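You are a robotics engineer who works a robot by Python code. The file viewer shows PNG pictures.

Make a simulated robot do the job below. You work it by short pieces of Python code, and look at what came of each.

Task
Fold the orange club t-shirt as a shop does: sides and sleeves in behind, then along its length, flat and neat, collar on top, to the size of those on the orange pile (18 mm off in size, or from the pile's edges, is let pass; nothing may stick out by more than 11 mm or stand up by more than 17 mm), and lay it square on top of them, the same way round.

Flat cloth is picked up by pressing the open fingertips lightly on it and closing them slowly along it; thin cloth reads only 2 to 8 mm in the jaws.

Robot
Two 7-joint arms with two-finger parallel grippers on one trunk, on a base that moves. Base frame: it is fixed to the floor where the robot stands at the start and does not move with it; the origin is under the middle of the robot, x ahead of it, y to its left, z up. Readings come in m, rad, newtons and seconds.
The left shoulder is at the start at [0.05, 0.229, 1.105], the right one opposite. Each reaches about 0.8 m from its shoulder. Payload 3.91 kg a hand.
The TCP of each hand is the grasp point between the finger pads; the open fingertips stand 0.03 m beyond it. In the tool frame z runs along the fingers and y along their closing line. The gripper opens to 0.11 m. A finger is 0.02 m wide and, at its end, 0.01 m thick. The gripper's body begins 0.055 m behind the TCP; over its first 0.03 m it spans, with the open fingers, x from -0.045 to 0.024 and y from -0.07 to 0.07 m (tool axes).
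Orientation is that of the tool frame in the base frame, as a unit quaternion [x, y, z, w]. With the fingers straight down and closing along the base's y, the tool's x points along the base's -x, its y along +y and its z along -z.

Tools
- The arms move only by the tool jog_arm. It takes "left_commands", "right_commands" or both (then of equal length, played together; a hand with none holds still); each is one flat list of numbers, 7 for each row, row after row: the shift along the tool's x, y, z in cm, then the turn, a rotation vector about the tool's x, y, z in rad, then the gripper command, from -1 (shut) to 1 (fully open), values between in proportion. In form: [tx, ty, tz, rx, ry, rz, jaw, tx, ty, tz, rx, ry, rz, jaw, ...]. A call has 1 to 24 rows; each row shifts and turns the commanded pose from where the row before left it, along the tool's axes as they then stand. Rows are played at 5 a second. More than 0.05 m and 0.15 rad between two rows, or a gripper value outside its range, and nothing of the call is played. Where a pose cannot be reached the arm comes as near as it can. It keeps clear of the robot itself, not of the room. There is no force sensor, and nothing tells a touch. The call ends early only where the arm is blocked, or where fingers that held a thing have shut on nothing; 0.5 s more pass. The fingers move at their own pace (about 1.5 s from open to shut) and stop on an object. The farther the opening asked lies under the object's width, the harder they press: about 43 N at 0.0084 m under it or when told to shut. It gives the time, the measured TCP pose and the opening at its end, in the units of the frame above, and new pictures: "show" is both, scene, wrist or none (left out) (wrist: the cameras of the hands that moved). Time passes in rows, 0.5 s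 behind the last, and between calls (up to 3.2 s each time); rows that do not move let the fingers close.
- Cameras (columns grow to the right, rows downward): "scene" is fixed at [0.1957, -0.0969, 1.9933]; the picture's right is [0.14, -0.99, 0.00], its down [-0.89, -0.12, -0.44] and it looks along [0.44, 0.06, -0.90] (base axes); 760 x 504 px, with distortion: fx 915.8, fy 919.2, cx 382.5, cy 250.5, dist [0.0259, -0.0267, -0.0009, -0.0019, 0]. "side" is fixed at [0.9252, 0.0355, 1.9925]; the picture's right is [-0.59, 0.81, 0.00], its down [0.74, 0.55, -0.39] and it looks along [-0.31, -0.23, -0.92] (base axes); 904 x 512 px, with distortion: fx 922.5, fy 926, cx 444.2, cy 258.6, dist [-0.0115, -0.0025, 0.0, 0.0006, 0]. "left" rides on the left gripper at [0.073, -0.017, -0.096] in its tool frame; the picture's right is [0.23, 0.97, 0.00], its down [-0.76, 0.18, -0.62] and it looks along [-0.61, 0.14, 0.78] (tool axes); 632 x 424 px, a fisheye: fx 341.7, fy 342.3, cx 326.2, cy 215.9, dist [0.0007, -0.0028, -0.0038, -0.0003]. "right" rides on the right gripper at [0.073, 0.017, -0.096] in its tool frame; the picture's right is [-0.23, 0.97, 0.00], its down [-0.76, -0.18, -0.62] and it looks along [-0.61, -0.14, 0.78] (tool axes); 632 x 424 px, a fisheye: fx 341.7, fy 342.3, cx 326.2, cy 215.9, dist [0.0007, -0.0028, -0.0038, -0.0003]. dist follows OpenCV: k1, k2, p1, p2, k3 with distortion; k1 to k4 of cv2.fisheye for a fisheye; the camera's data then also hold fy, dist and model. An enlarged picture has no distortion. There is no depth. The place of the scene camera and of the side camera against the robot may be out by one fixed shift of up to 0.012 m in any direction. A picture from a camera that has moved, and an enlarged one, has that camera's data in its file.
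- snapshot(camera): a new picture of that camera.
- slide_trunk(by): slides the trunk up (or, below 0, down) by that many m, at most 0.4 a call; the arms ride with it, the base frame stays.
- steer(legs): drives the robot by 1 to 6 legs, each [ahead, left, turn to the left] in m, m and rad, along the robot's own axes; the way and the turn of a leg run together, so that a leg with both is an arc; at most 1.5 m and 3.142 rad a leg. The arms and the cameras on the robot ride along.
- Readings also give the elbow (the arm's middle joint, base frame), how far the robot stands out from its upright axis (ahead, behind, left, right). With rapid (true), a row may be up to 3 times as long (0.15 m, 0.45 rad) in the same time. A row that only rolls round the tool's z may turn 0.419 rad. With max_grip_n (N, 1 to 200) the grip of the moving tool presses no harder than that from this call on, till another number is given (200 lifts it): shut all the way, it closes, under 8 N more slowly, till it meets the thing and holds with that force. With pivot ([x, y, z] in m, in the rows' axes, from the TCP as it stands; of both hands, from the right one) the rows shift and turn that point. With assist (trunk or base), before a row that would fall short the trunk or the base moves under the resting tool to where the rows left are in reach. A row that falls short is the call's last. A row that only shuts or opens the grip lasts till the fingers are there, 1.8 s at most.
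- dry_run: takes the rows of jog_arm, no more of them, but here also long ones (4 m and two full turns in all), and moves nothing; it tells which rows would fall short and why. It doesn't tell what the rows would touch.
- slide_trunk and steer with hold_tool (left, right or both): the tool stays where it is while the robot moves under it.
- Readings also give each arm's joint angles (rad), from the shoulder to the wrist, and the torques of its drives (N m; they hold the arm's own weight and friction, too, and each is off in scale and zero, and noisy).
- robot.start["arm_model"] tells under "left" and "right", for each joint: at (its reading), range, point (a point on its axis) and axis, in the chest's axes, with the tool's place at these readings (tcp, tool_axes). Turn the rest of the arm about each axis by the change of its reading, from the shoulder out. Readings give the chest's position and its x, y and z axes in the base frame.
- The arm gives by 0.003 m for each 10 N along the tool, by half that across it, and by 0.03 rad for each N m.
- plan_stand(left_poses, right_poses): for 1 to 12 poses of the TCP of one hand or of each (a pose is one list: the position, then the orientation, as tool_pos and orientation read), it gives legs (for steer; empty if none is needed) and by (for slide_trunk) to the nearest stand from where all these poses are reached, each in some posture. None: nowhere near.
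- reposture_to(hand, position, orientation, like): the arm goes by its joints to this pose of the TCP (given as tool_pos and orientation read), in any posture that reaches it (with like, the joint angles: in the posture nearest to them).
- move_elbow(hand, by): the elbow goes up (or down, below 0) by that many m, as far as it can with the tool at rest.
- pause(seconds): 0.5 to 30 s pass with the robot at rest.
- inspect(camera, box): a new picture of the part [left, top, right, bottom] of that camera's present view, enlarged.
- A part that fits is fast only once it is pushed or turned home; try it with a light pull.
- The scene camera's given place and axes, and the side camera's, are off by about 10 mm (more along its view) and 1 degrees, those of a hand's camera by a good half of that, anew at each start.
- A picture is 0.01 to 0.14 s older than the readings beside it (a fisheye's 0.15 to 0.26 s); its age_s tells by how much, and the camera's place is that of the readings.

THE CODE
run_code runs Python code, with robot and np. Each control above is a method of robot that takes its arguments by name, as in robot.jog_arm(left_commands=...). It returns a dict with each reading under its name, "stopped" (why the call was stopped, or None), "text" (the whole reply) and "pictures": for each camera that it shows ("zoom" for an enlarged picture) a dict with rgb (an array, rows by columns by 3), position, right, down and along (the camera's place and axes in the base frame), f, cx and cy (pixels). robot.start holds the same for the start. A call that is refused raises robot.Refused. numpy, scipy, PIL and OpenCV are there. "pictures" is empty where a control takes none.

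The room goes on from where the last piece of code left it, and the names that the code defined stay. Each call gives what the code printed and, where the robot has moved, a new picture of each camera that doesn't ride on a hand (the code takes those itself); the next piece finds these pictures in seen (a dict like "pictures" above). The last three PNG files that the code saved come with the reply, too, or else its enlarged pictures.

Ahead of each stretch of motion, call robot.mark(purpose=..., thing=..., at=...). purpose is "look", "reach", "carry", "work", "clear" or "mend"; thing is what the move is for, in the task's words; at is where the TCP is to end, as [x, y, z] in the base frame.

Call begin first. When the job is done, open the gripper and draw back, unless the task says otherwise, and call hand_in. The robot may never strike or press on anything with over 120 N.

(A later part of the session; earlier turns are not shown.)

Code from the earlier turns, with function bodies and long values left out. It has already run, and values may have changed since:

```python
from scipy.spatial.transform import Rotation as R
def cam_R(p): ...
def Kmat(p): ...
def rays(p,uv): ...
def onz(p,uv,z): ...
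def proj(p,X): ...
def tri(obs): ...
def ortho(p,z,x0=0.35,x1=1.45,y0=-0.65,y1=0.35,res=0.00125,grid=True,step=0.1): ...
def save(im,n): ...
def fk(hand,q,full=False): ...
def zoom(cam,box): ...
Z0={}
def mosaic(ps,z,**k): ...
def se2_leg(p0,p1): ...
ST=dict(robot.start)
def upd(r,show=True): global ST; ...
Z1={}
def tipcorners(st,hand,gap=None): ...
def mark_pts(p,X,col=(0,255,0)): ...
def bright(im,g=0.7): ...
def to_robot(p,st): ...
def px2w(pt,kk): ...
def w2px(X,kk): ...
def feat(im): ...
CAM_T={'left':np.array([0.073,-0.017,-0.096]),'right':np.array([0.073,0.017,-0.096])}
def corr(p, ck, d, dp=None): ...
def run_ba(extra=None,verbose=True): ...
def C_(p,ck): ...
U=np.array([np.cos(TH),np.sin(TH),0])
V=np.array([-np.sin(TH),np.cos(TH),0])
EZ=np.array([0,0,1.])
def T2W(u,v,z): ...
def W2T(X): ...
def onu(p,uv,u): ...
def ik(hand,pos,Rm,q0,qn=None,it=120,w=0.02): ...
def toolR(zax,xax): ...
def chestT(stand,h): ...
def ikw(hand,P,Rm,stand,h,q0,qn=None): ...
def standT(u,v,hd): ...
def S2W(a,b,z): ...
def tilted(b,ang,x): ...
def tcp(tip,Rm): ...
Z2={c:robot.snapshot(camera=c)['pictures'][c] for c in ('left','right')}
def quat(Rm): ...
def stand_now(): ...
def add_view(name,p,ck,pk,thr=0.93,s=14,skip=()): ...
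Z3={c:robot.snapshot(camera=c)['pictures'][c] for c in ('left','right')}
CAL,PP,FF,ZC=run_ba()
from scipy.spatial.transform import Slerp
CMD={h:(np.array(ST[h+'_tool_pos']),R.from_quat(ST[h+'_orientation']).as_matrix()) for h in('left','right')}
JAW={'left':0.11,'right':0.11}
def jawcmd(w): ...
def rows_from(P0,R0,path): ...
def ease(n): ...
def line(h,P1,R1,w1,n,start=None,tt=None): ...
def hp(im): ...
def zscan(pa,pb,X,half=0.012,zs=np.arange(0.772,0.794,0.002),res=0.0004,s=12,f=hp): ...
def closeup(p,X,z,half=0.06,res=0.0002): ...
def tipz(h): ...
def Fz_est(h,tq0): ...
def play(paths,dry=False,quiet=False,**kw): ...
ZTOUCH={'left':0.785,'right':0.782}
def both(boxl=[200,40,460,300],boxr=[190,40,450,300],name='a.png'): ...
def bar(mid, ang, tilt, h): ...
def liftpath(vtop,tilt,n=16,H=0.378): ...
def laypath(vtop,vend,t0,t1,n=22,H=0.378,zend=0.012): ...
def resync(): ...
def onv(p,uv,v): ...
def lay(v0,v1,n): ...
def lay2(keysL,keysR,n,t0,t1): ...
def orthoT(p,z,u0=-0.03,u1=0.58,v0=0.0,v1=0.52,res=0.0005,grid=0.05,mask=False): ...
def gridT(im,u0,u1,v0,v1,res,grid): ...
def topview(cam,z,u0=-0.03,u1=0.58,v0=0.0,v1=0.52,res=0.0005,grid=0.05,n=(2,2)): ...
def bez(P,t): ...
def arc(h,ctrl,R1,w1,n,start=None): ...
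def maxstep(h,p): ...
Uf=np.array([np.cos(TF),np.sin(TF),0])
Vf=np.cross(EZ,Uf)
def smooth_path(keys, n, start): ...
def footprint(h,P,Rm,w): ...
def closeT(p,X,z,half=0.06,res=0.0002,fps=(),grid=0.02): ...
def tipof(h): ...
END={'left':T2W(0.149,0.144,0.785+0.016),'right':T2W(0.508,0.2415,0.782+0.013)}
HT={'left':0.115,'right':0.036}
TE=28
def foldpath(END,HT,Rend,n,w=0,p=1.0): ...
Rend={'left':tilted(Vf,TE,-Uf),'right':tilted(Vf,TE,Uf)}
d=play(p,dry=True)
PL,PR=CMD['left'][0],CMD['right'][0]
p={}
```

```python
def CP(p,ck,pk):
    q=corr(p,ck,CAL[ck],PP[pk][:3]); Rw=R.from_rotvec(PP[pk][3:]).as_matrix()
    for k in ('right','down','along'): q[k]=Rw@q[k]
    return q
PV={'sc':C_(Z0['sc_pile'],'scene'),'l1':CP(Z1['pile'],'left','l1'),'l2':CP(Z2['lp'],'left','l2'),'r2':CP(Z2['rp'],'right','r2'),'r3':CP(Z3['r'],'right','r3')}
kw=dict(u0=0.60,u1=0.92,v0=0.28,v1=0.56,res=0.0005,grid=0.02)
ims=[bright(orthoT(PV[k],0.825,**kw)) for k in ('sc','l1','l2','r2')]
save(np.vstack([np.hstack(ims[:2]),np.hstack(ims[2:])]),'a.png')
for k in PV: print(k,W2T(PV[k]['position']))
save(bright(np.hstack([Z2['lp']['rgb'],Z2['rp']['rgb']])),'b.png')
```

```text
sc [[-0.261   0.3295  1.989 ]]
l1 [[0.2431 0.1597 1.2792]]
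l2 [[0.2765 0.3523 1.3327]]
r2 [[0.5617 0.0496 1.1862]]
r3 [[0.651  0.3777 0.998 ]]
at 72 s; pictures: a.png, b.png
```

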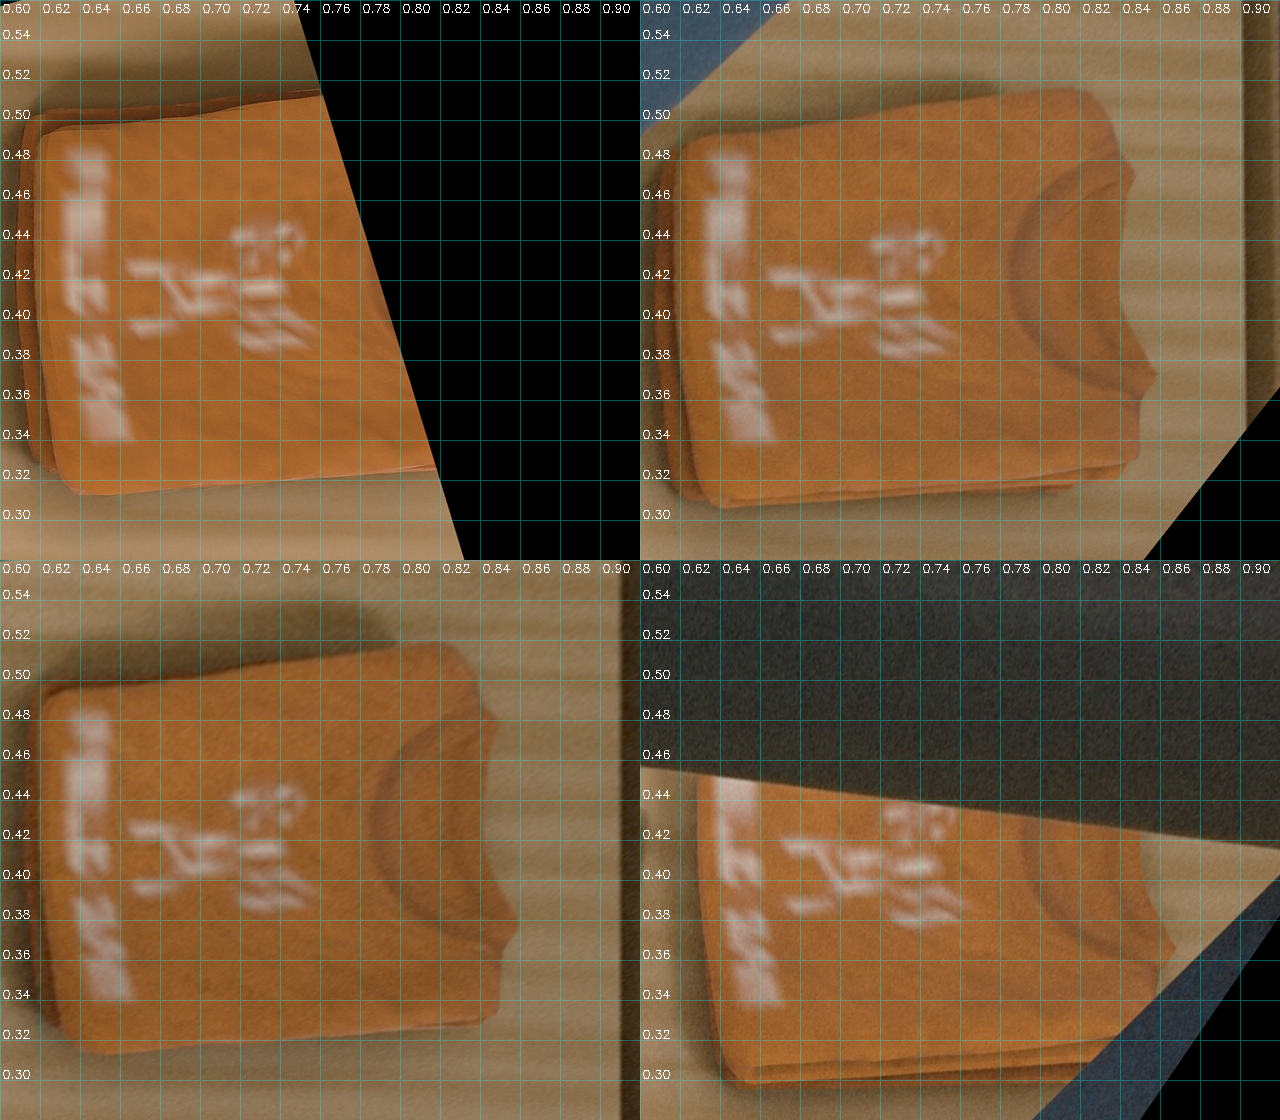

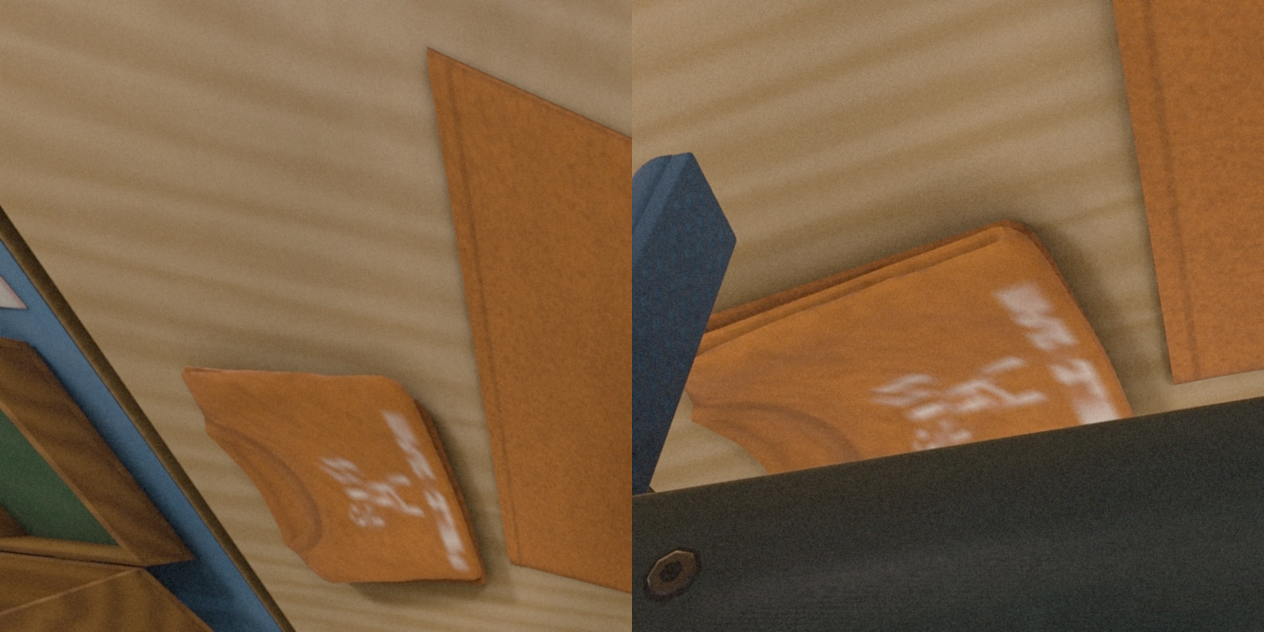

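```python
def segd(a,b,c,d):
    t=np.linspace(0,1,9)[:,None]; X=a+(b-a)*t; Y=c+(d-c)*t
    return np.linalg.norm(X[:,None]-Y[None],axis=2).min()
def caps(hand,q):
    p,Ro,pts,ax=fk(hand,q,True); z=Ro[:,2]; x=Ro[:,0]; y=Ro[:,1]
    return [(pts[1],pts[3],0.055),(pts[3],pts[5],0.045),(pts[5],p-0.085*z,0.045),(p-0.07*z+0.05*y-0.01*x,p-0.07*z-0.05*y-0.01*x,0.035),(p-0.1*z+0.078*x,p-0.1*z+0.078*x,0.025)]
def clearance(ql,qr):
    a,b=caps('left',ql),caps('right',qr)
    m=min(segd(c[0],c[1],d[0],d[1])-c[2]-d[2] for c in a for d in b)
    t=min(segd(c[0],c[1],np.array([0.0,s,-0.2]),np.array([0.0,s,0.05]))-c[2]-0.145 for c in a[1:]+b[1:] for s in(-0.04,0.04))
    return m,t
def eval_seq(st,h,seq,q0,verbose=True):
    q=dict(q0); worst=0; wc=1; out=[]
    for k in seq:
        s=''
        for hand in k:
            q[hand],e,er,pts=ikw(hand,*k[hand],st,h,q[hand],qn=0.5*q[hand]+0.5*np.array([0.7,0.9,-0.6,1.5,0.6,-1.2,q[hand][6]])); worst=max(worst,e+0.2*er)
            s+=' %s %s e%.3f'%(hand[0],np.round(q[hand],2),e+0.2*er)
        c=clearance(q['left'],q['right']); wc=min(wc,*c); out.append(dict(q))
        if verbose: print(s,np.round(c,3))
    return worst,wc,out
def pose3(u,v,z,tilt,h,lean=0):
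    x=Vf if h=='left' else -Vf
    Rm=tilted(Uf,tilt,x); Rm=R.from_rotvec(Rm[:,1]*np.radians(lean)*(-1 if h=='left' else 1)).as_matrix()@Rm
    return tcp(T2W(u,v,z),Rm),Rm
print(pose3(0.5,0.2,0.8,0,'left',20)[1][:,2]@V,pose3(0.5,0.2,0.8,0,'right',20)[1][:,2]@V)
def seq3(te): return [{'left':pose3(u,0.248+(0.494-u)*0.01,z,t,'left'),'right':pose3(u,0.102+(0.494-u)*0.015,z,t,'right')} for u,z,t in ((0.494,0.785,0),(0.43,0.89,0),(0.29,0.945,te*0.4),(0.15,0.89,te*0.8),(0.09,0.81,te))]
q0={h:np.array(ST[h+'_joint angles']) for h in CMD}; print(q0)
for (u,v,hd,h) in ((0.285,-0.155,-7.4,1.204),(0.24,-0.2,-15,1.15),(0.22,-0.2,-25,1.15)):
    print(u,v,hd,h); eval_seq(standT(u,v,hd),h,seq3(22),q0)
```

```text
-0.3418867948158902 -0.3418867948158902
{'left': array([ 0.201,  0.864, -1.197,  2.44 , -0.009, -1.588, -0.15 ]), 'right': array([ 0.382,  0.822, -1.002,  2.162,  0.337, -1.349, -0.545])}
0.285 -0.155 -7.4 1.204
 l [ 0.93 -0.34 -1.29  0.84  0.8  -1.5  -1.92] e0.000 r [ 0.12  0.64 -0.71  2.21  0.57 -1.81  0.83] e0.000 [0.047 0.094]
 l [ 1.08 -0.06 -1.27  1.37  1.01 -1.76 -1.74] e0.000 r [ 0.79  0.63 -1.2   2.36  1.03 -1.89  1.41] e0.000 [0.053 0.042]
 l [ 1.09  0.48 -1.16  1.93  1.25 -1.72 -1.73] e0.000 r [ 1.32  0.04 -1.54  2.02  1.4  -1.85  1.87] e0.000 [0.052 0.009]
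 l [ 0.74  0.99 -0.94  2.07  1.31 -1.42 -2.13] e0.000 r [ 1.14 -0.38 -1.63  1.32  1.22 -1.92  1.72] e0.079 [0.017 0.072]
 l [ 0.46  1.1  -0.85  1.91  1.35 -1.15 -2.45] e0.000 r [ 0.78 -0.38 -1.6   0.88  0.77 -1.95  1.5 ] e0.259 [-0.008  0.063]
0.24 -0.2 -15 1.15
 l [ 1.1  -0.37 -1.15  0.63  0.84 -1.53 -1.99] e0.000 r [ 0.54  0.67 -0.87  2.07  0.87 -1.83  0.79] e0.000 [0.043 0.121]
 l [ 1.22 -0.06 -1.18  1.2   1.08 -1.8  -1.77] e0.000 r [ 1.09  0.61 -1.2   2.17  1.28 -1.85  1.22] e0.000 [0.052 0.109]
 l [ 1.23  0.49 -1.11  1.8   1.35 -1.76 -1.7 ] e0.000 r [ 1.5   0.07 -1.47  1.91  1.54 -1.83  1.61] e0.000 [0.054 0.057]
 l [ 0.86  1.   -0.88  2.04  1.41 -1.51 -2.02] e0.000 r [ 1.38 -0.38 -1.6   1.33  1.4  -1.89  1.58] e0.070 [0.02  0.091]
 l [ 0.52  1.17 -0.78  1.96  1.42 -1.22 -2.31] e0.000 r [ 0.99 -0.38 -1.61  0.98  0.96 -1.98  1.43] e0.239 [-0.006  0.099]
0.22 -0.2 -25 1.15
 l [ 1.06 -0.15 -1.12  0.86  0.86 -1.6  -1.85] e0.000 r [ 0.65  0.51 -0.94  1.91  0.84 -1.85  0.63] e0.000 [0.049 0.153]
 l [ 1.21  0.13 -1.17  1.34  1.13 -1.81 -1.65] e0.000 r [ 1.13  0.46 -1.24  2.03  1.26 -1.85  1.05] e0.000 [0.056 0.127]
 l [ 1.2   0.67 -1.07  1.93  1.38 -1.76 -1.59] e0.000 r [ 1.5  -0.04 -1.48  1.82  1.51 -1.83  1.45] e0.000 [0.055 0.057]
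 l [ 0.76  1.26 -0.84  2.17  1.46 -1.36 -1.92] e0.000 r [ 1.33 -0.38 -1.6   1.32  1.32 -1.92  1.47] e0.132 [0.009 0.091]
 l [ 0.46  1.47 -0.89  2.09  1.51 -0.93 -2.21] e0.000 r [ 0.91 -0.38 -1.65  1.02  0.89 -1.99  1.35] e0.279 [0.026 0.087]
at 72 s; pictures: none, as the robot has not moved
```

```python
def pose3(u,v,z,tilt,h,lean=0):
    x=Vf if h=='left' else -Vf
    Rm=tilted(Uf,tilt,x); Rm=R.from_rotvec(Rm[:,1]*np.radians(lean)*(1 if h=='left' else -1)).as_matrix()@Rm
    return tcp(T2W(u,v,z),Rm),Rm
def rz(deg): return R.from_euler('z',deg,degrees=True).as_matrix()
W3=0.037
PL,PR=CMD['left'][0],CMD['right'][0]
kl=[(PL+EZ*0.03-V*0.012,tilted(Vf,16,-Uf),0.052),(PL+EZ*0.055+U*0.04+V*0.02,rz(-12)@tilted(Vf,4,-Uf),0.052),(T2W(0.33,0.21,0.895),rz(-52)@tilted(Vf,0,-Uf),0.045),(*pose3(0.475,0.247,0.835,0,'left'),W3),(*pose3(0.495,0.248,0.815,0,'left'),W3)]
kr=[(PR+EZ*0.028-V*0.012,tilted(Vf,22,Uf),0.052),(T2W(0.505,0.14,0.87),rz(-45)@tilted(Vf,6,Uf),0.045),(*pose3(0.493,0.103,0.815,0,'right'),W3)]
p={'left':smooth_path(kl,22,(*CMD['left'],JAW['left'])),'right':smooth_path(kr,18,(*CMD['right'],JAW['right']))}
p['right']+= [p['right'][-1]]*4
print([maxstep(h,p[h]) for h in p])
ext={h:p[h]+[(p[h][-1][0]-EZ*0.03,p[h][-1][1],W3)] for h in p}
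d=play(ext,dry=True)
if 'every row' in d['text']:
    robot.mark(purpose='reach',thing='orange club t-shirt',at=list(pose3(0.495,0.248,0.787,0,'left')[0]))
    r=play(p); print(r['left_joint angles'],r['right_joint angles'])
    Z15=both([150,0,520,300],[130,0,500,300],'c.png'); ST15=dict(ST)
    save(topview('scene',0.788,res=0.0006,v0=0.02,v1=0.38),'a.png'); save(topview('side',0.788,res=0.0006,v0=0.02,v1=0.38),'b.png')
```

```text
[(np.float64(2.6345740284249137), np.float64(0.13613633739557743)), (np.float64(1.1973854602222802), np.float64(0.17032244299713883))]
every row is in reach
Traceback (most recent call last):
  File "code42", line 17, in <module>
    r=play(p); print(r['left_joint angles'],r['right_joint angles'])
  File "code23", line 6, in play
    r=upd(robot.jog_arm(**args,**kw),False)
          ~~~~~~~~~~~~~^^^^^^^^^^^^^
Refused: row 7 steps farther than a row can; nothing moved
at 72 s; pictures: scene, side
```

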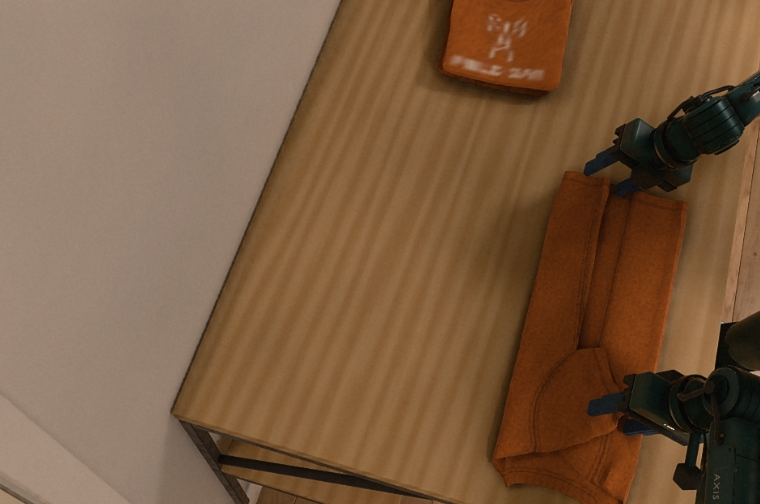

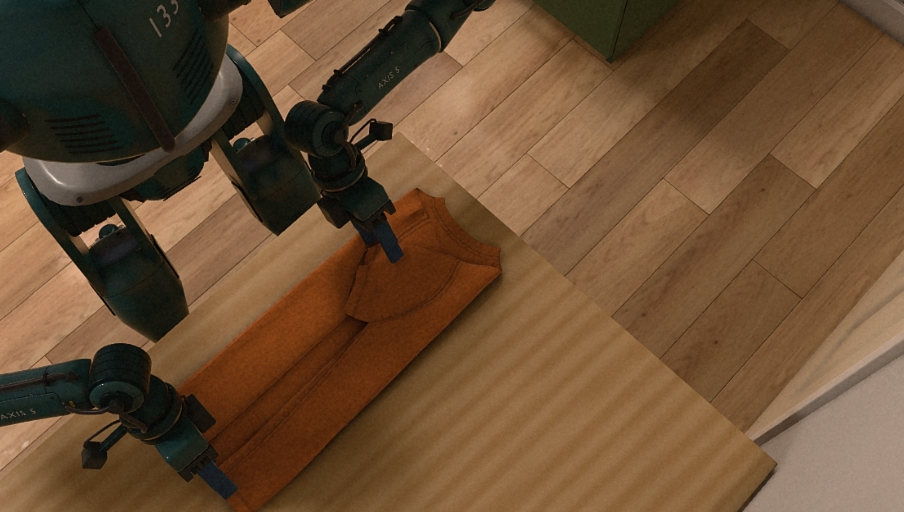

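```python
p={'left':smooth_path(kl,22,(*CMD['left'],JAW['left'])),'right':smooth_path(kr,22,(*CMD['right'],JAW['right']))}
print([maxstep(h,p[h]) for h in p])
d=play(p,dry=True)
if 'every row' in d['text']:
    robot.mark(purpose='reach',thing='orange club t-shirt',at=list(pose3(0.495,0.248,0.787,0,'left')[0]))
    r=play(p); print(r['left_joint angles'],r['right_joint angles'])
    Z15=both([150,0,520,300],[130,0,500,300],'c.png'); ST15=dict(ST)
    save(topview('scene',0.788,res=0.0006,v0=0.02,v1=0.38),'a.png'); save(topview('side',0.788,res=0.0006,v0=0.02,v1=0.38),'b.png')
```

```text
[(np.float64(2.6345740284249137), np.float64(0.13613633739557743)), (np.float64(0.9782722372385352), np.float64(0.14071853936098597))]
every row is in reach
left pos [0.7925, -0.2901, 0.8815] err mm [-141.7   -9.5   36.5] rot [-0.004  0.005  0.514] gap 0.04 tq [12.3, -4.21, 4.04, 1.52, -0.06, -0.3, -0.3]
right pos [0.9252, -0.3976, 0.8566] err mm [13.7 26.2 11.6] rot [ 0.014 -0.083  0.585] gap 0.0427 tq [7.1, 3.04, 3.82, 3.58, -0.15, 0.05, 0.03]
STOP stopped in row 16 (right hand): the arm was blocked; the commanded pose is now the measured one ['stopped in row 16 (right hand): the arm was blocked; the commanded pose is now the measured one']
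[1.023, 0.183, -1.347, 1.674, 1.047, -1.723, -1.136] [0.483, 0.756, -0.937, 2.236, 0.775, -1.834, 0.431]
at 76 s; pictures: scene, side, c.png, a.png, b.png
```

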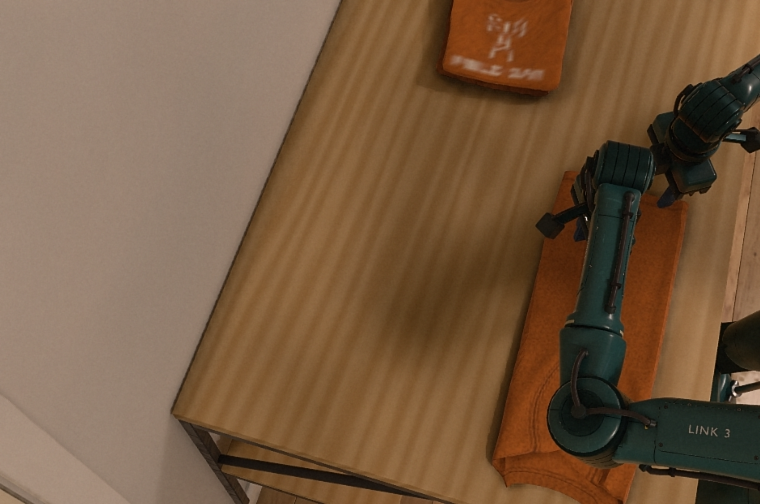

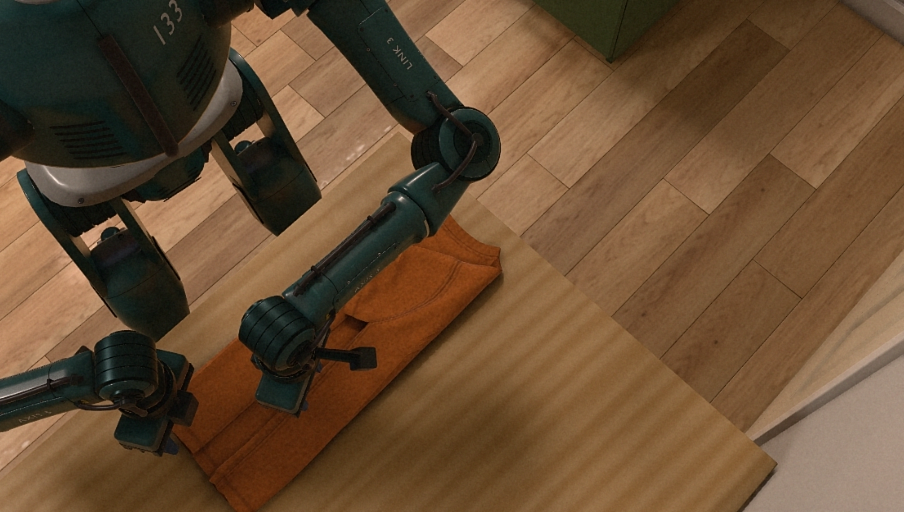

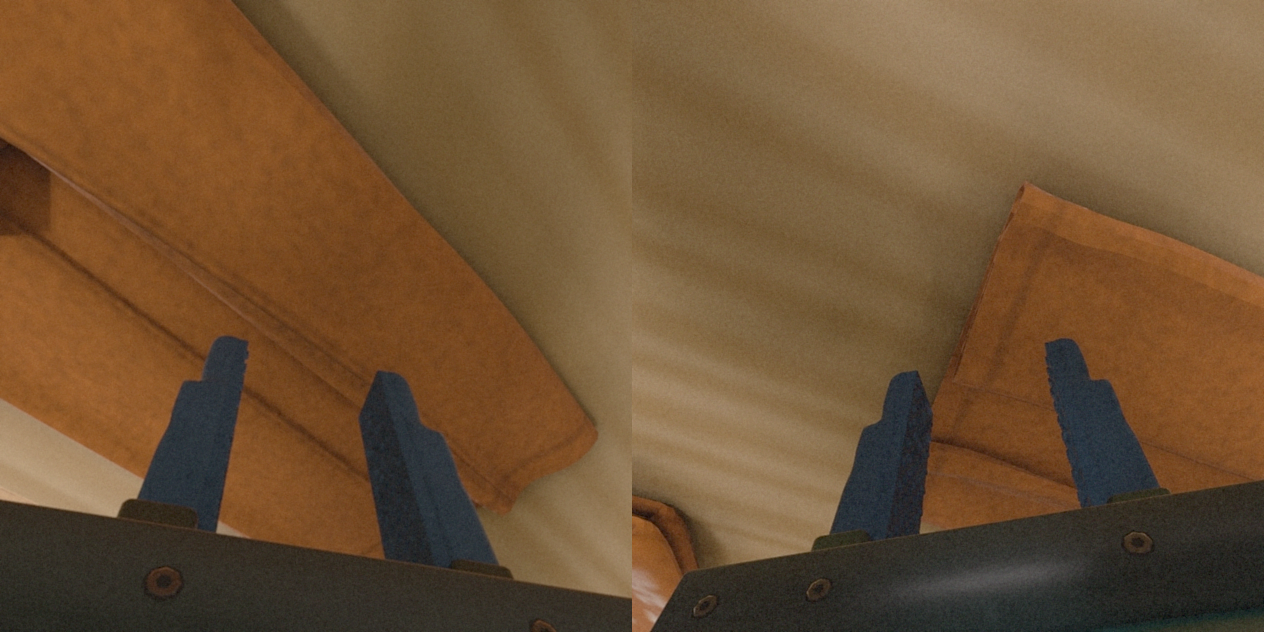

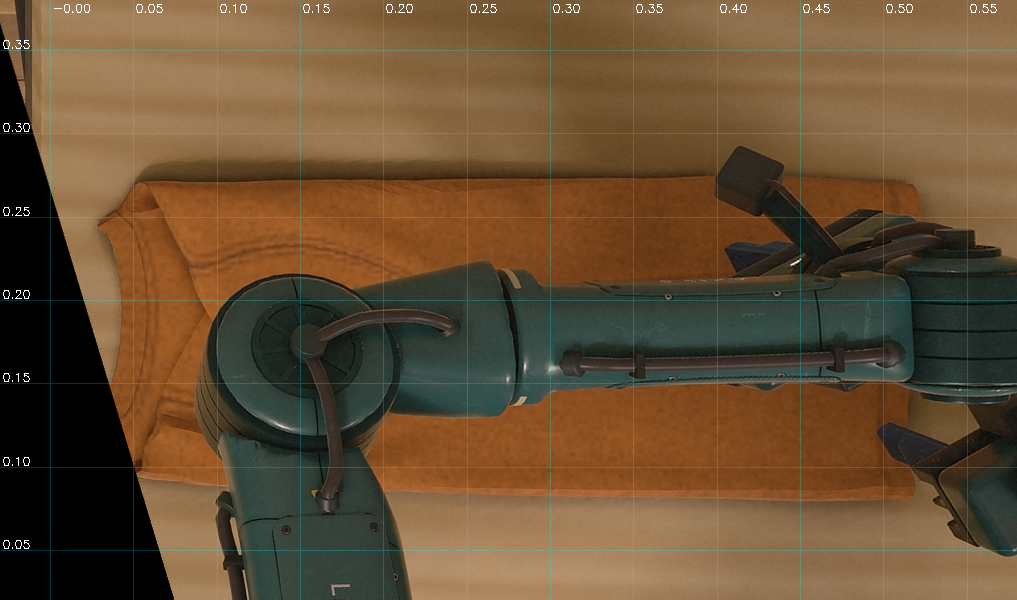

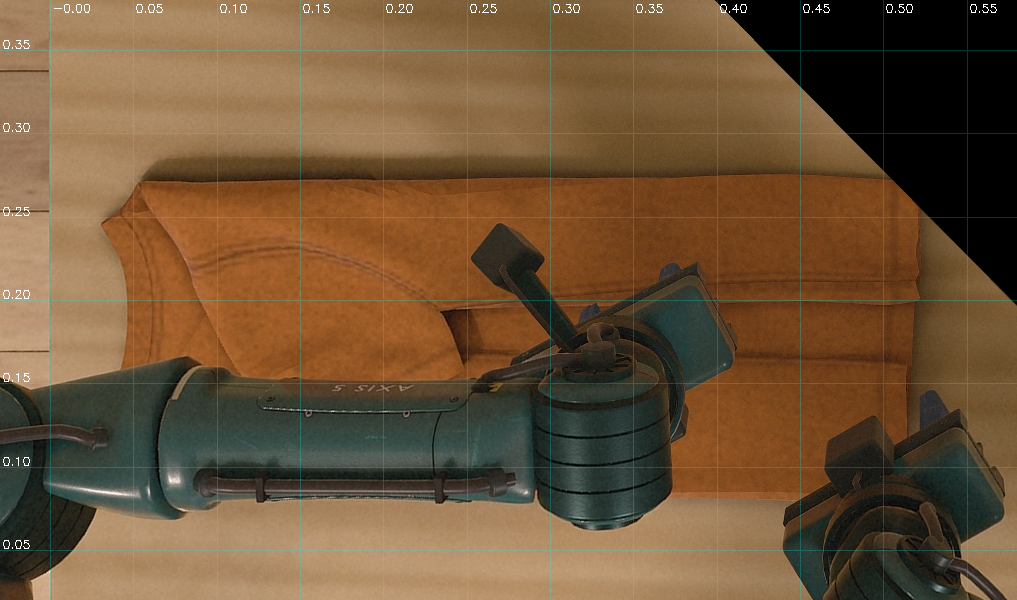

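```python
print(r['text']); resync()
for h in CMD: JAW[h]=ST[h+'_finger_gap']
for i in range(11,22):
    s='row %d'%(i+1)
    for h in p:
        P,Rm,w=p[h][i]; q,e,er,pts=ikw(h,P,Rm,*stand_now(),np.array(ST[h+'_joint angles'])); s+=' | %s %s q %s'%(h[0],np.round(W2T(P)[0],3),np.round(q,2))
    print(s)
print(W2T(CMD['left'][0]),W2T(CMD['right'][0]))
save(bright(zoom('scene',[560,30,760,230])['rgb']),'a.png'); save(bright(zoom('side',[0,280,330,470])['rgb']),'b.png'); save(bright(robot.snapshot(camera='right')['pictures']['right']['rgb']),'c.png')
```

```text
clock: 76.3
left_tool_pos: [0.7925, -0.2901, 0.8815]
left_orientation: [0.576, 0.817, -0.003, 0.0]
left_finger_gap: 0.04
left_joint angles: [1.023, 0.183, -1.347, 1.674, 1.047, -1.723, -1.136]
left_joint torques: [12.3, -4.21, 4.04, 1.52, -0.06, -0.3, -0.3]
left_elbow: [0.495, -0.279, 1.0369]
right_tool_pos: [0.9252, -0.3976, 0.8566]
right_orientation: [0.837, -0.546, 0.021, -0.036]
right_finger_gap: 0.0427
right_joint angles: [0.483, 0.756, -0.937, 2.236, 0.775, -1.834, 0.431]
right_joint torques: [7.1, 3.04, 3.82, 3.58, -0.15, 0.05, 0.03]
right_elbow: [1.126, -0.6069, 0.99]
left joints allow a turn about the tool's z of: [1.92, -4.363]
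right joints allow a turn about the tool's z of: [2.793, -3.665]
trunk travel left (down, up): [-0.414, 0.089]
robot x, y, heading: [0.6648, -0.6547, 1.295]
stands out: [0.46, 0.3, 0.32, 0.5]
chest position: [0.6654, -0.6551, 1.1937]
chest axes: [[0.2714, 0.9625, 0.0003], [-0.9625, 0.2714, -0.0001], [-0.0002, -0.0003, 1.0]]
stopped in row 16 (right hand): the arm was blocked; the commanded pose is now the measured one
row 12 | l [0.311 0.204 0.895] q [ 1.09  0.35 -1.42  1.88  1.13 -1.68 -0.81] | r [0.505 0.14  0.87 ] q [ 0.67  0.82 -1.1   2.24  0.87 -1.76  0.32]
row 13 | l [0.335 0.211 0.895] q [ 1.12  0.27 -1.43  1.78  1.15 -1.67 -0.94] | r [0.504 0.135 0.869] q [ 0.66  0.82 -1.09  2.25  0.88 -1.77  0.42]
row 14 | l [0.357 0.218 0.894] q [ 1.13  0.2  -1.44  1.69  1.15 -1.66 -1.08] | r [0.503 0.13  0.868] q [ 0.64  0.82 -1.08  2.26  0.88 -1.77  0.53]
row 15 | l [0.378 0.225 0.892] q [ 1.15  0.13 -1.44  1.59  1.15 -1.65 -1.24] | r [0.502 0.125 0.865] q [ 0.61  0.82 -1.06  2.26  0.88 -1.78  0.62]
row 16 | l [0.398 0.231 0.888] q [ 1.15  0.06 -1.45  1.5   1.15 -1.63 -1.39] | r [0.5   0.12  0.862] q [ 0.59  0.82 -1.05  2.27  0.87 -1.78  0.71]
row 17 | l [0.417 0.236 0.884] q [ 1.16 -0.   -1.46  1.4   1.14 -1.61 -1.52] | r [0.499 0.116 0.859] q [ 0.56  0.82 -1.03  2.27  0.87 -1.78  0.79]
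row 18 | l [0.436 0.24  0.878] q [ 1.16 -0.07 -1.46  1.3   1.14 -1.59 -1.63] | r [0.497 0.113 0.856] q [ 0.53  0.81 -1.01  2.27  0.86 -1.77  0.86]
row 19 | l [0.453 0.244 0.873] q [ 1.15 -0.13 -1.46  1.2   1.13 -1.57 -1.7 ] | r [0.496 0.109 0.852] q [ 0.5   0.81 -1.    2.27  0.85 -1.77  0.93]
row 20 | l [0.469 0.246 0.867] q [ 1.15 -0.19 -1.46  1.1   1.12 -1.55 -1.75] | r [0.495 0.107 0.849] q [ 0.47  0.81 -0.98  2.27  0.84 -1.77  0.98]
row 21 | l [0.483 0.248 0.858] q [ 1.14 -0.25 -1.47  1.    1.11 -1.52 -1.79] | r [0.494 0.105 0.847] q [ 0.45  0.8  -0.97  2.28  0.83 -1.76  1.02]
row 22 | l [0.495 0.248 0.845] q [ 1.12 -0.31 -1.47  0.9   1.09 -1.49 -1.83] | r [0.493 0.103 0.845] q [ 0.43  0.8  -0.96  2.28  0.82 -1.76  1.05]
[[0.3562 0.2184 0.8815]] [[0.5028 0.1309 0.8566]]
at 76 s; pictures: a.png, b.png, c.png
```

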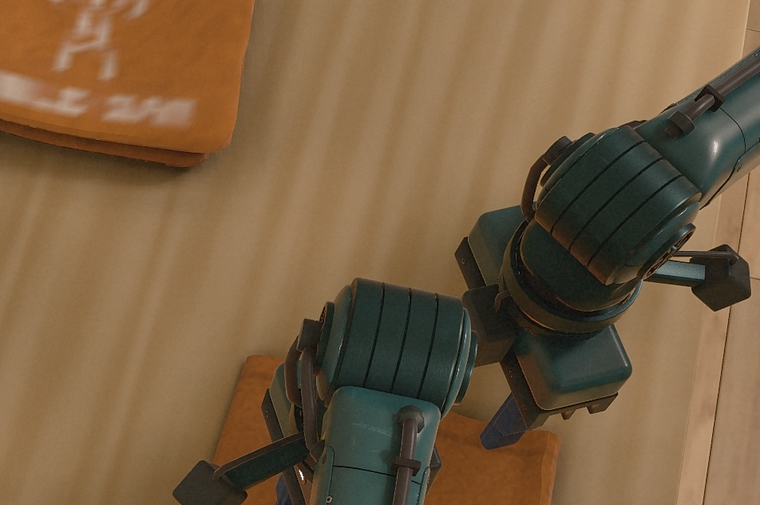

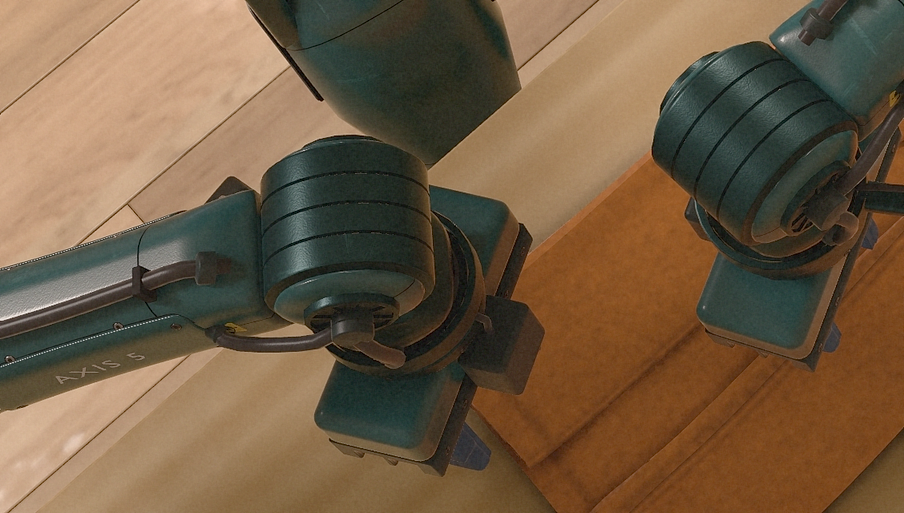

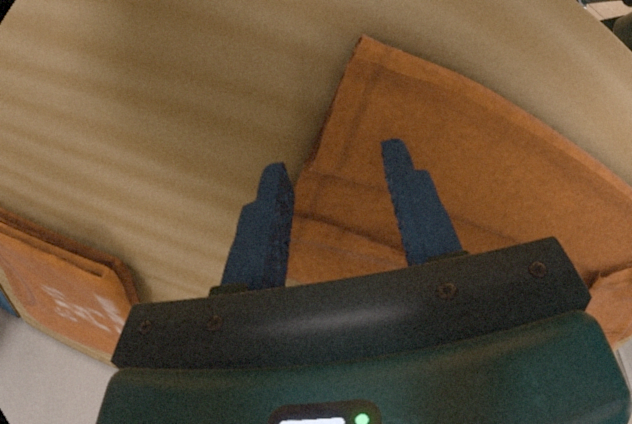

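```python
for i in (12,13,14):
    print(i+1,[np.round(R.from_matrix(CMD[h][1]@p[h][i][1].T).as_rotvec(),3) for h in p],[np.round(CMD[h][0]-p[h][i][0],4) for h in p])
def cam_fore(hand,q):
    pp,Ro,pts,ax=fk(hand,q,True); c=pp+Ro@(CAM_T[hand]+np.array([0.008,0,-0.010])); a,b=pts[4],pts[5]; t=np.clip((c-a)@(b-a)/((b-a)@(b-a)),0,1)
    return np.linalg.norm(c-a-t*(b-a))
qr=np.array(ST['right_joint angles'])
print('now',cam_fore('right',qr))
for q6 in (-1.6,-1.7,-1.8,-1.9,-2.0): print(q6,[round(cam_fore('right',np.r_[qr[:5],q6,q7]),3) for q7 in (-0.6,-0.3,0,0.3,0.45,0.6,0.8,1.0)])
print('earlier left',cam_fore('left',np.array([0.201,0.864,-1.197,2.44,-0.009,-1.588,-0.15])), 'start',cam_fore('left',np.array(robot.start['left_joint angles'])))
ql=np.array(ST['left_joint angles']); print(clearance(ql,qr))
```

```text
13 [array([-0.004,  0.002, -0.126]), array([-0.002,  0.01 , -0.098])] [array([ 0.0222,  0.0038, -0.0135]), array([-0.0018, -0.0037, -0.0128])]
14 [array([-0.001, -0.   ,  0.001]), array([ 0.002, -0.002,  0.005])] [array([-0.0008,  0.    , -0.0125]), array([ 0.0001,  0.0012, -0.0113])]
15 [array([-0.001,  0.   ,  0.137]), array([ 0.005, -0.014,  0.104])] [array([-0.0225, -0.0034, -0.0102]), array([ 0.002 ,  0.0058, -0.0088])]
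now 0.0805966668594062
-1.6 [np.float64(0.088), np.float64(0.082), np.float64(0.083), np.float64(0.091), np.float64(0.096), np.float64(0.102), np.float64(0.108), np.float64(0.113)]
-1.7 [np.float64(0.08), np.float64(0.073), np.float64(0.075), np.float64(0.084), np.float64(0.09), np.float64(0.097), np.float64(0.104), np.float64(0.111)]
-1.8 [np.float64(0.072), np.float64(0.064), np.float64(0.066), np.float64(0.077), np.float64(0.084), np.float64(0.091), np.float64(0.1), np.float64(0.108)]
-1.9 [np.float64(0.063), np.float64(0.053), np.float64(0.056), np.float64(0.069), np.float64(0.077), np.float64(0.085), np.float64(0.096), np.float64(0.104)]
-2.0 [np.float64(0.055), np.float64(0.043), np.float64(0.046), np.float64(0.061), np.float64(0.07), np.float64(0.08), np.float64(0.091), np.float64(0.1)]
earlier left 0.08262316441645388 start 0.07365425779162263
(np.float64(0.06011168872029514), np.float64(0.1320985551489338))
at 76 s; pictures: none, as the robot has not moved
```

```python
for sep in (0.10,0.12,0.13,0.145,0.16):
    pp={'left':line('left',*pose3(0.495,0.103+sep,0.815,0,'left'),W3,6),'right':line('right',*pose3(0.493,0.103,0.815,0,'right'),W3,6)}
    print(sep,end=' '); play(pp,dry=True)
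for sep in (0.10,0.13,0.15):
    pp={'left':line('left',*pose3(0.49,0.131+sep,0.815,0,'left'),W3,6)}
    print('left only',sep,end=' '); play(pp,dry=True)
for v in (0.248,0.256,0.27):
    pp={'left':line('left',*pose3(0.495,v,0.785,0,'left'),W3,6),'right':line('right',*pose3(0.493,0.095,0.785,0,'right'),W3,6)}
    print('v',v,end=' '); play(pp,dry=True)
```

```text
0.1 every row is in reach
0.12 every row is in reach
0.13 every row is in reach
0.145 every row is in reach
0.16 every row is in reach
left only 0.1 every row is in reach
left only 0.13 every row is in reach
left only 0.15 every row is in reach
v 0.248 every row is in reach
v 0.256 every row is in reach
v 0.27 every row is in reach
at 76 s; pictures: scene, side
```

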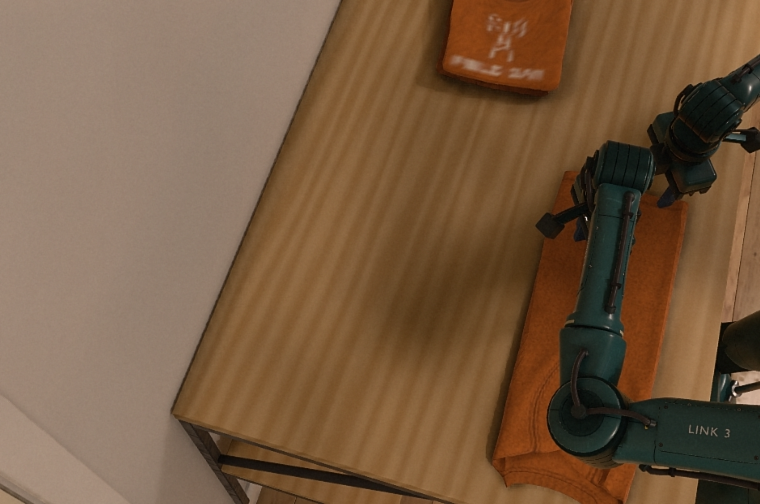

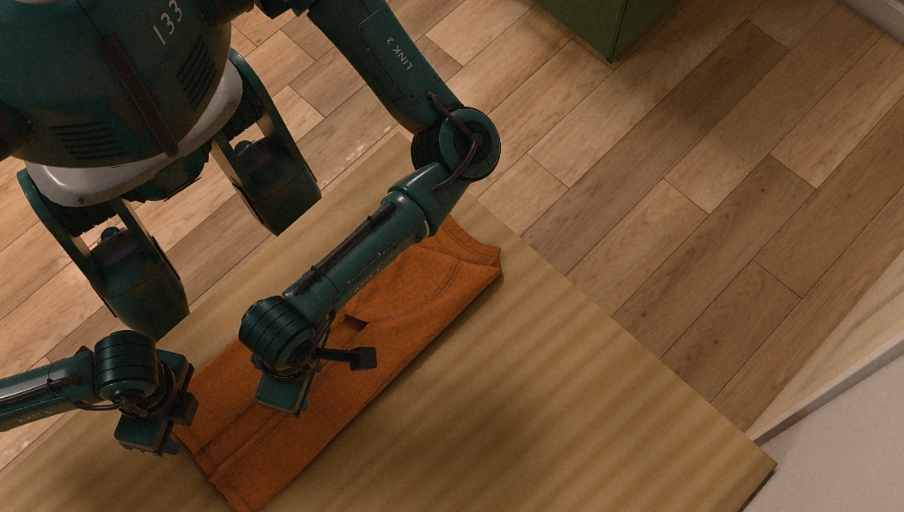

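```python
for sep in (0.0,0.05,0.08):
    pp={'left':line('left',*pose3(0.495,0.131+sep,0.825,0,'left'),W3,6),'right':line('right',*pose3(0.493,0.131,0.825,0,'right'),W3,6)}
    print(sep,end=' '); play(pp,dry=True)
for u,v in ((0.45,0.05),(0.40,0.03),(0.35,0.02)):
    print(u,v,end=' '); play({'right':line('right',*pose3(u,v,0.825,0,'right'),W3,6)},dry=True)
```

```text
0.0 left hand would fall short: row 4, 5, 6 (row 4: the arm would meet the other arm; short by 0.034 m and 0.105 rad; the last pose is in reach with the trunk moved by -0.3 m; with assist the robot looks for a place from which the rows are in reach)
0.05 left hand would fall short: row 4, 5 (row 4: the arm would meet the other arm; short by 0.007 m and 0.017 rad; the last pose is in reach with the trunk moved by -0.2 m; with assist the robot looks for a place from which the rows are in reach)
right hand would fall short: row 5 (row 5: the arm would meet the other arm; short by 0.001 m and 0.07 rad; another posture of the arm reaches the last pose; with assist the robot looks for a place from which the rows are in reach)
0.08 every row is in reach
0.45 0.05 every row is in reach
0.4 0.03 every row is in reach
0.35 0.02 right hand would fall short: row 5, 6 (row 5: the arm would meet the robot's body; short by 0.013 m and 0.035 rad; the last pose is in reach with the trunk moved by -0.35 m; with assist the robot looks for a place from which the rows are in reach)
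at 76 s; pictures: scene, side
```

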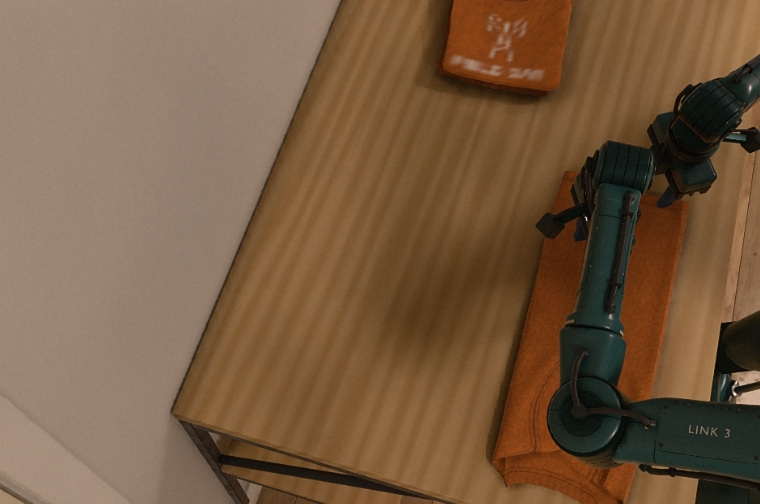

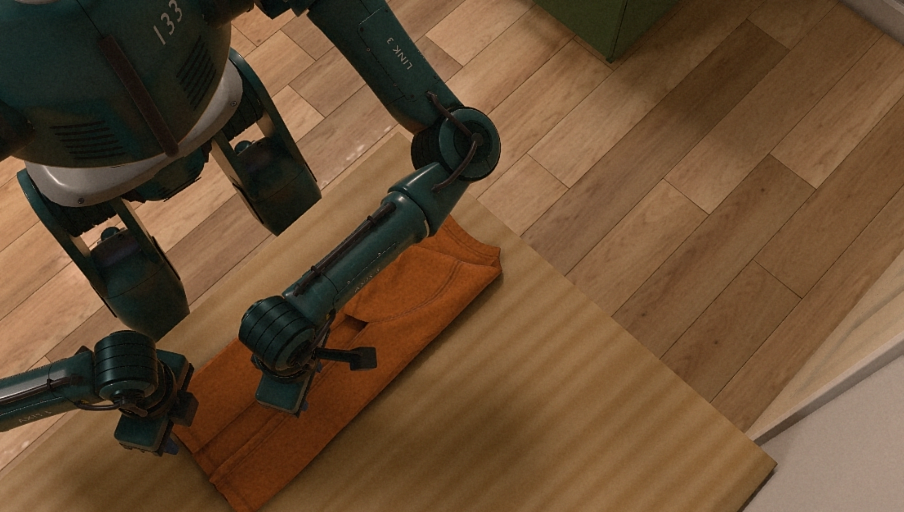

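```python
_play=play
def play(paths,dry=False,quiet=False,**kw):
    r=_play(paths,dry=dry,quiet=quiet,**kw)
    if not dry:
        if r['stopped']: resync(); print('resynced')
        if not quiet: print('chest z',r['chest position'][2],'qL',r['left_joint angles'],'qR',r['right_joint angles'])
    return r
kl=[(*pose3(0.47,0.248,0.832,0,'left'),W3),(*pose3(0.495,0.250,0.815,0,'left'),W3)]
kr=[(*pose3(0.493,0.101,0.815,0,'right'),W3)]
p={'left':smooth_path(kl,12,(*CMD['left'],JAW['left'])),'right':smooth_path(kr,12,(*CMD['right'],JAW['right']))}
print([maxstep(h,p[h]) for h in p])
robot.mark(purpose='reach',thing='orange club t-shirt',at=list(pose3(0.495,0.25,0.787,0,'left')[0]))
r=play(p)
Z15=both([150,0,520,300],[130,0,500,300],'c.png'); ST15=dict(ST)
ims=[]
for h,k in (('left','l'),('right','r')):
    P=np.array(ST[h+'_tool_pos']); ims.append(closeT(C_(Z15[k],h),P,ZTOUCH[h]+0.005,fps=footprint(h,P,CMD[h][1],ST[h+'_finger_gap'])))
save(np.hstack(ims),'a.png')
Z15['pile']=zoom('right',[0,180,180,400]); save(bright(Z15['pile']['rgb']),'b.png')
```

```text
[(np.float64(1.731576821239002), np.float64(0.08101947550523031)), (np.float64(0.3677864830012045), np.float64(0.06487178556775909))]
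left pos [0.9343, -0.2782, 0.8449] err mm [-0.1  0.4 -0.1] rot [-0.004  0.005  0.004] gap 0.037 tq [14.21, -6.02, 3.07, 1.81, -0.11, -0.34, -0.26]
right pos [0.9115, -0.4264, 0.8454] err mm [ 0.3 -0.6  0.4] rot [ 0.002  0.001 -0.   ] gap 0.0367 tq [6.31, 3.15, 3.54, 4.01, 0.06, 0.01, 0.0]
chest z 1.1941 qL [1.107, -0.316, -1.443, 0.883, 1.063, -1.499, -1.845] qR [0.318, 0.744, -0.831, 2.285, 0.759, -1.829, 0.983]
at 79 s; pictures: scene, side, c.png, a.png, b.png
```

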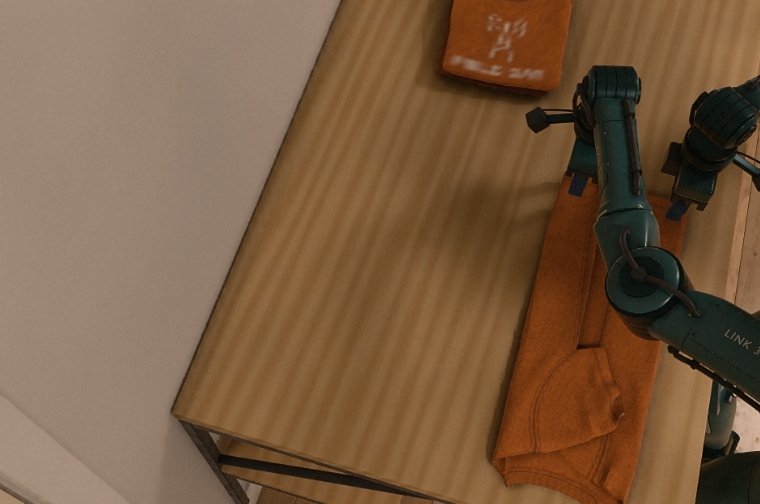

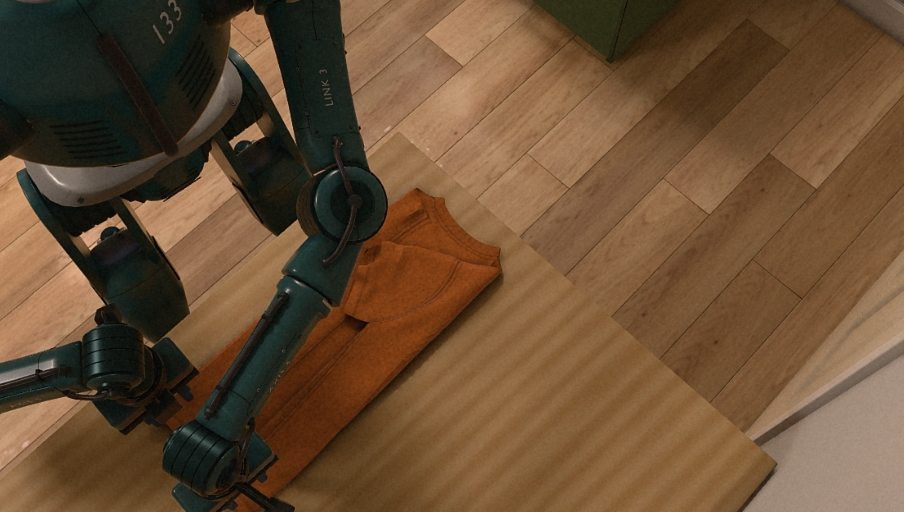

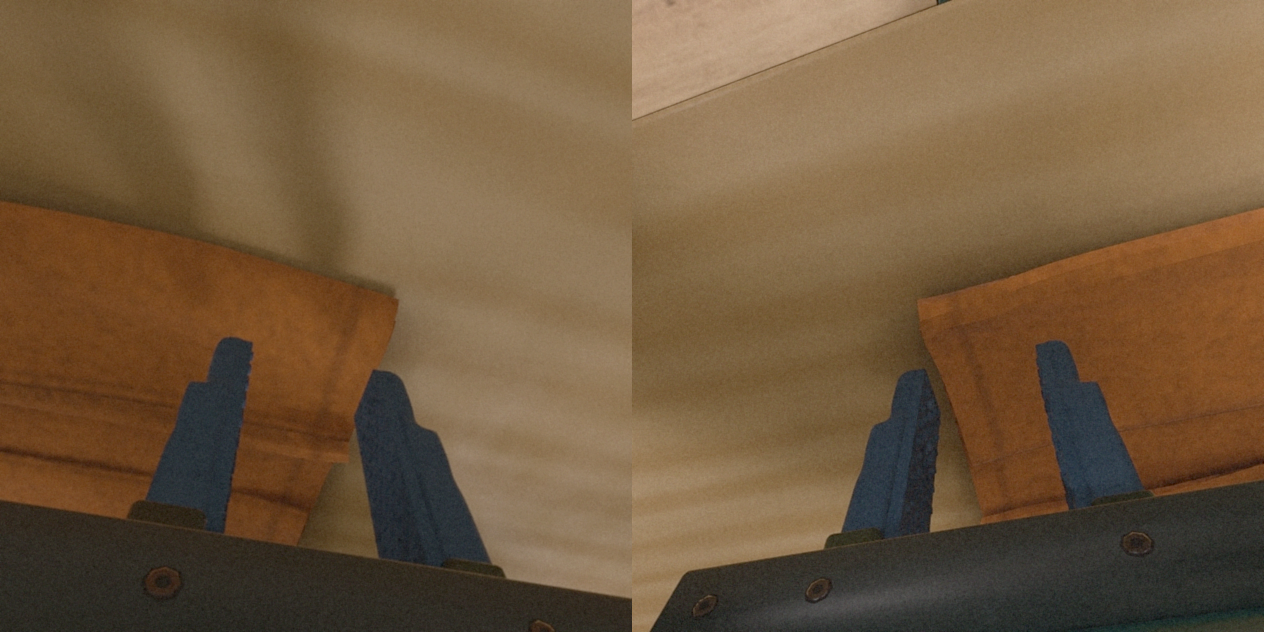

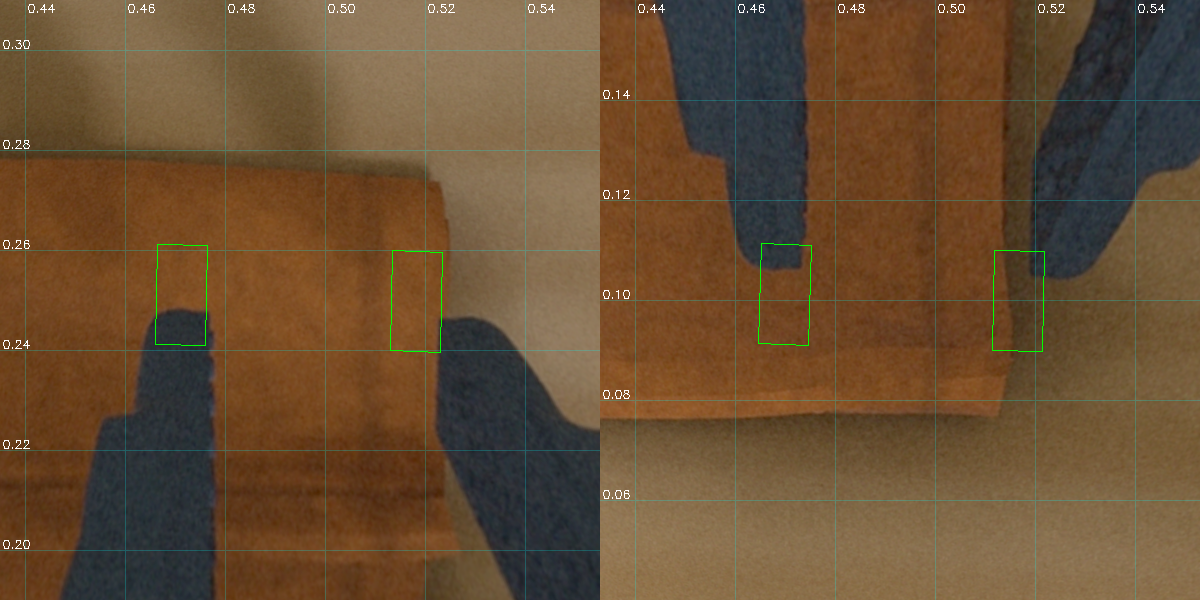

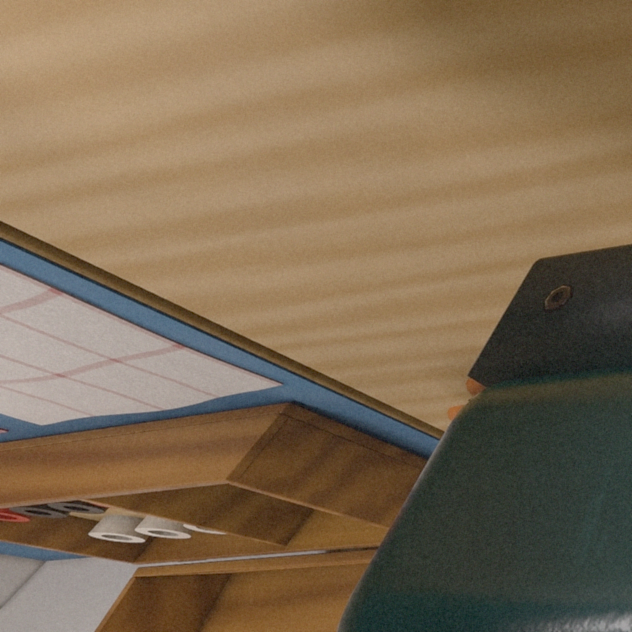

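```python
save(bright(zoom('scene',[480,320,690,504])['rgb']),'a.png')
save(bright(zoom('side',[320,175,520,335])['rgb']),'b.png')
save(bright(np.hstack([zoom('left',[0,100,200,300])['rgb'],zoom('right',[480,60,632,260])['rgb']])),'c.png')
```

```text
at 79 s; pictures: a.png, b.png, c.png
```

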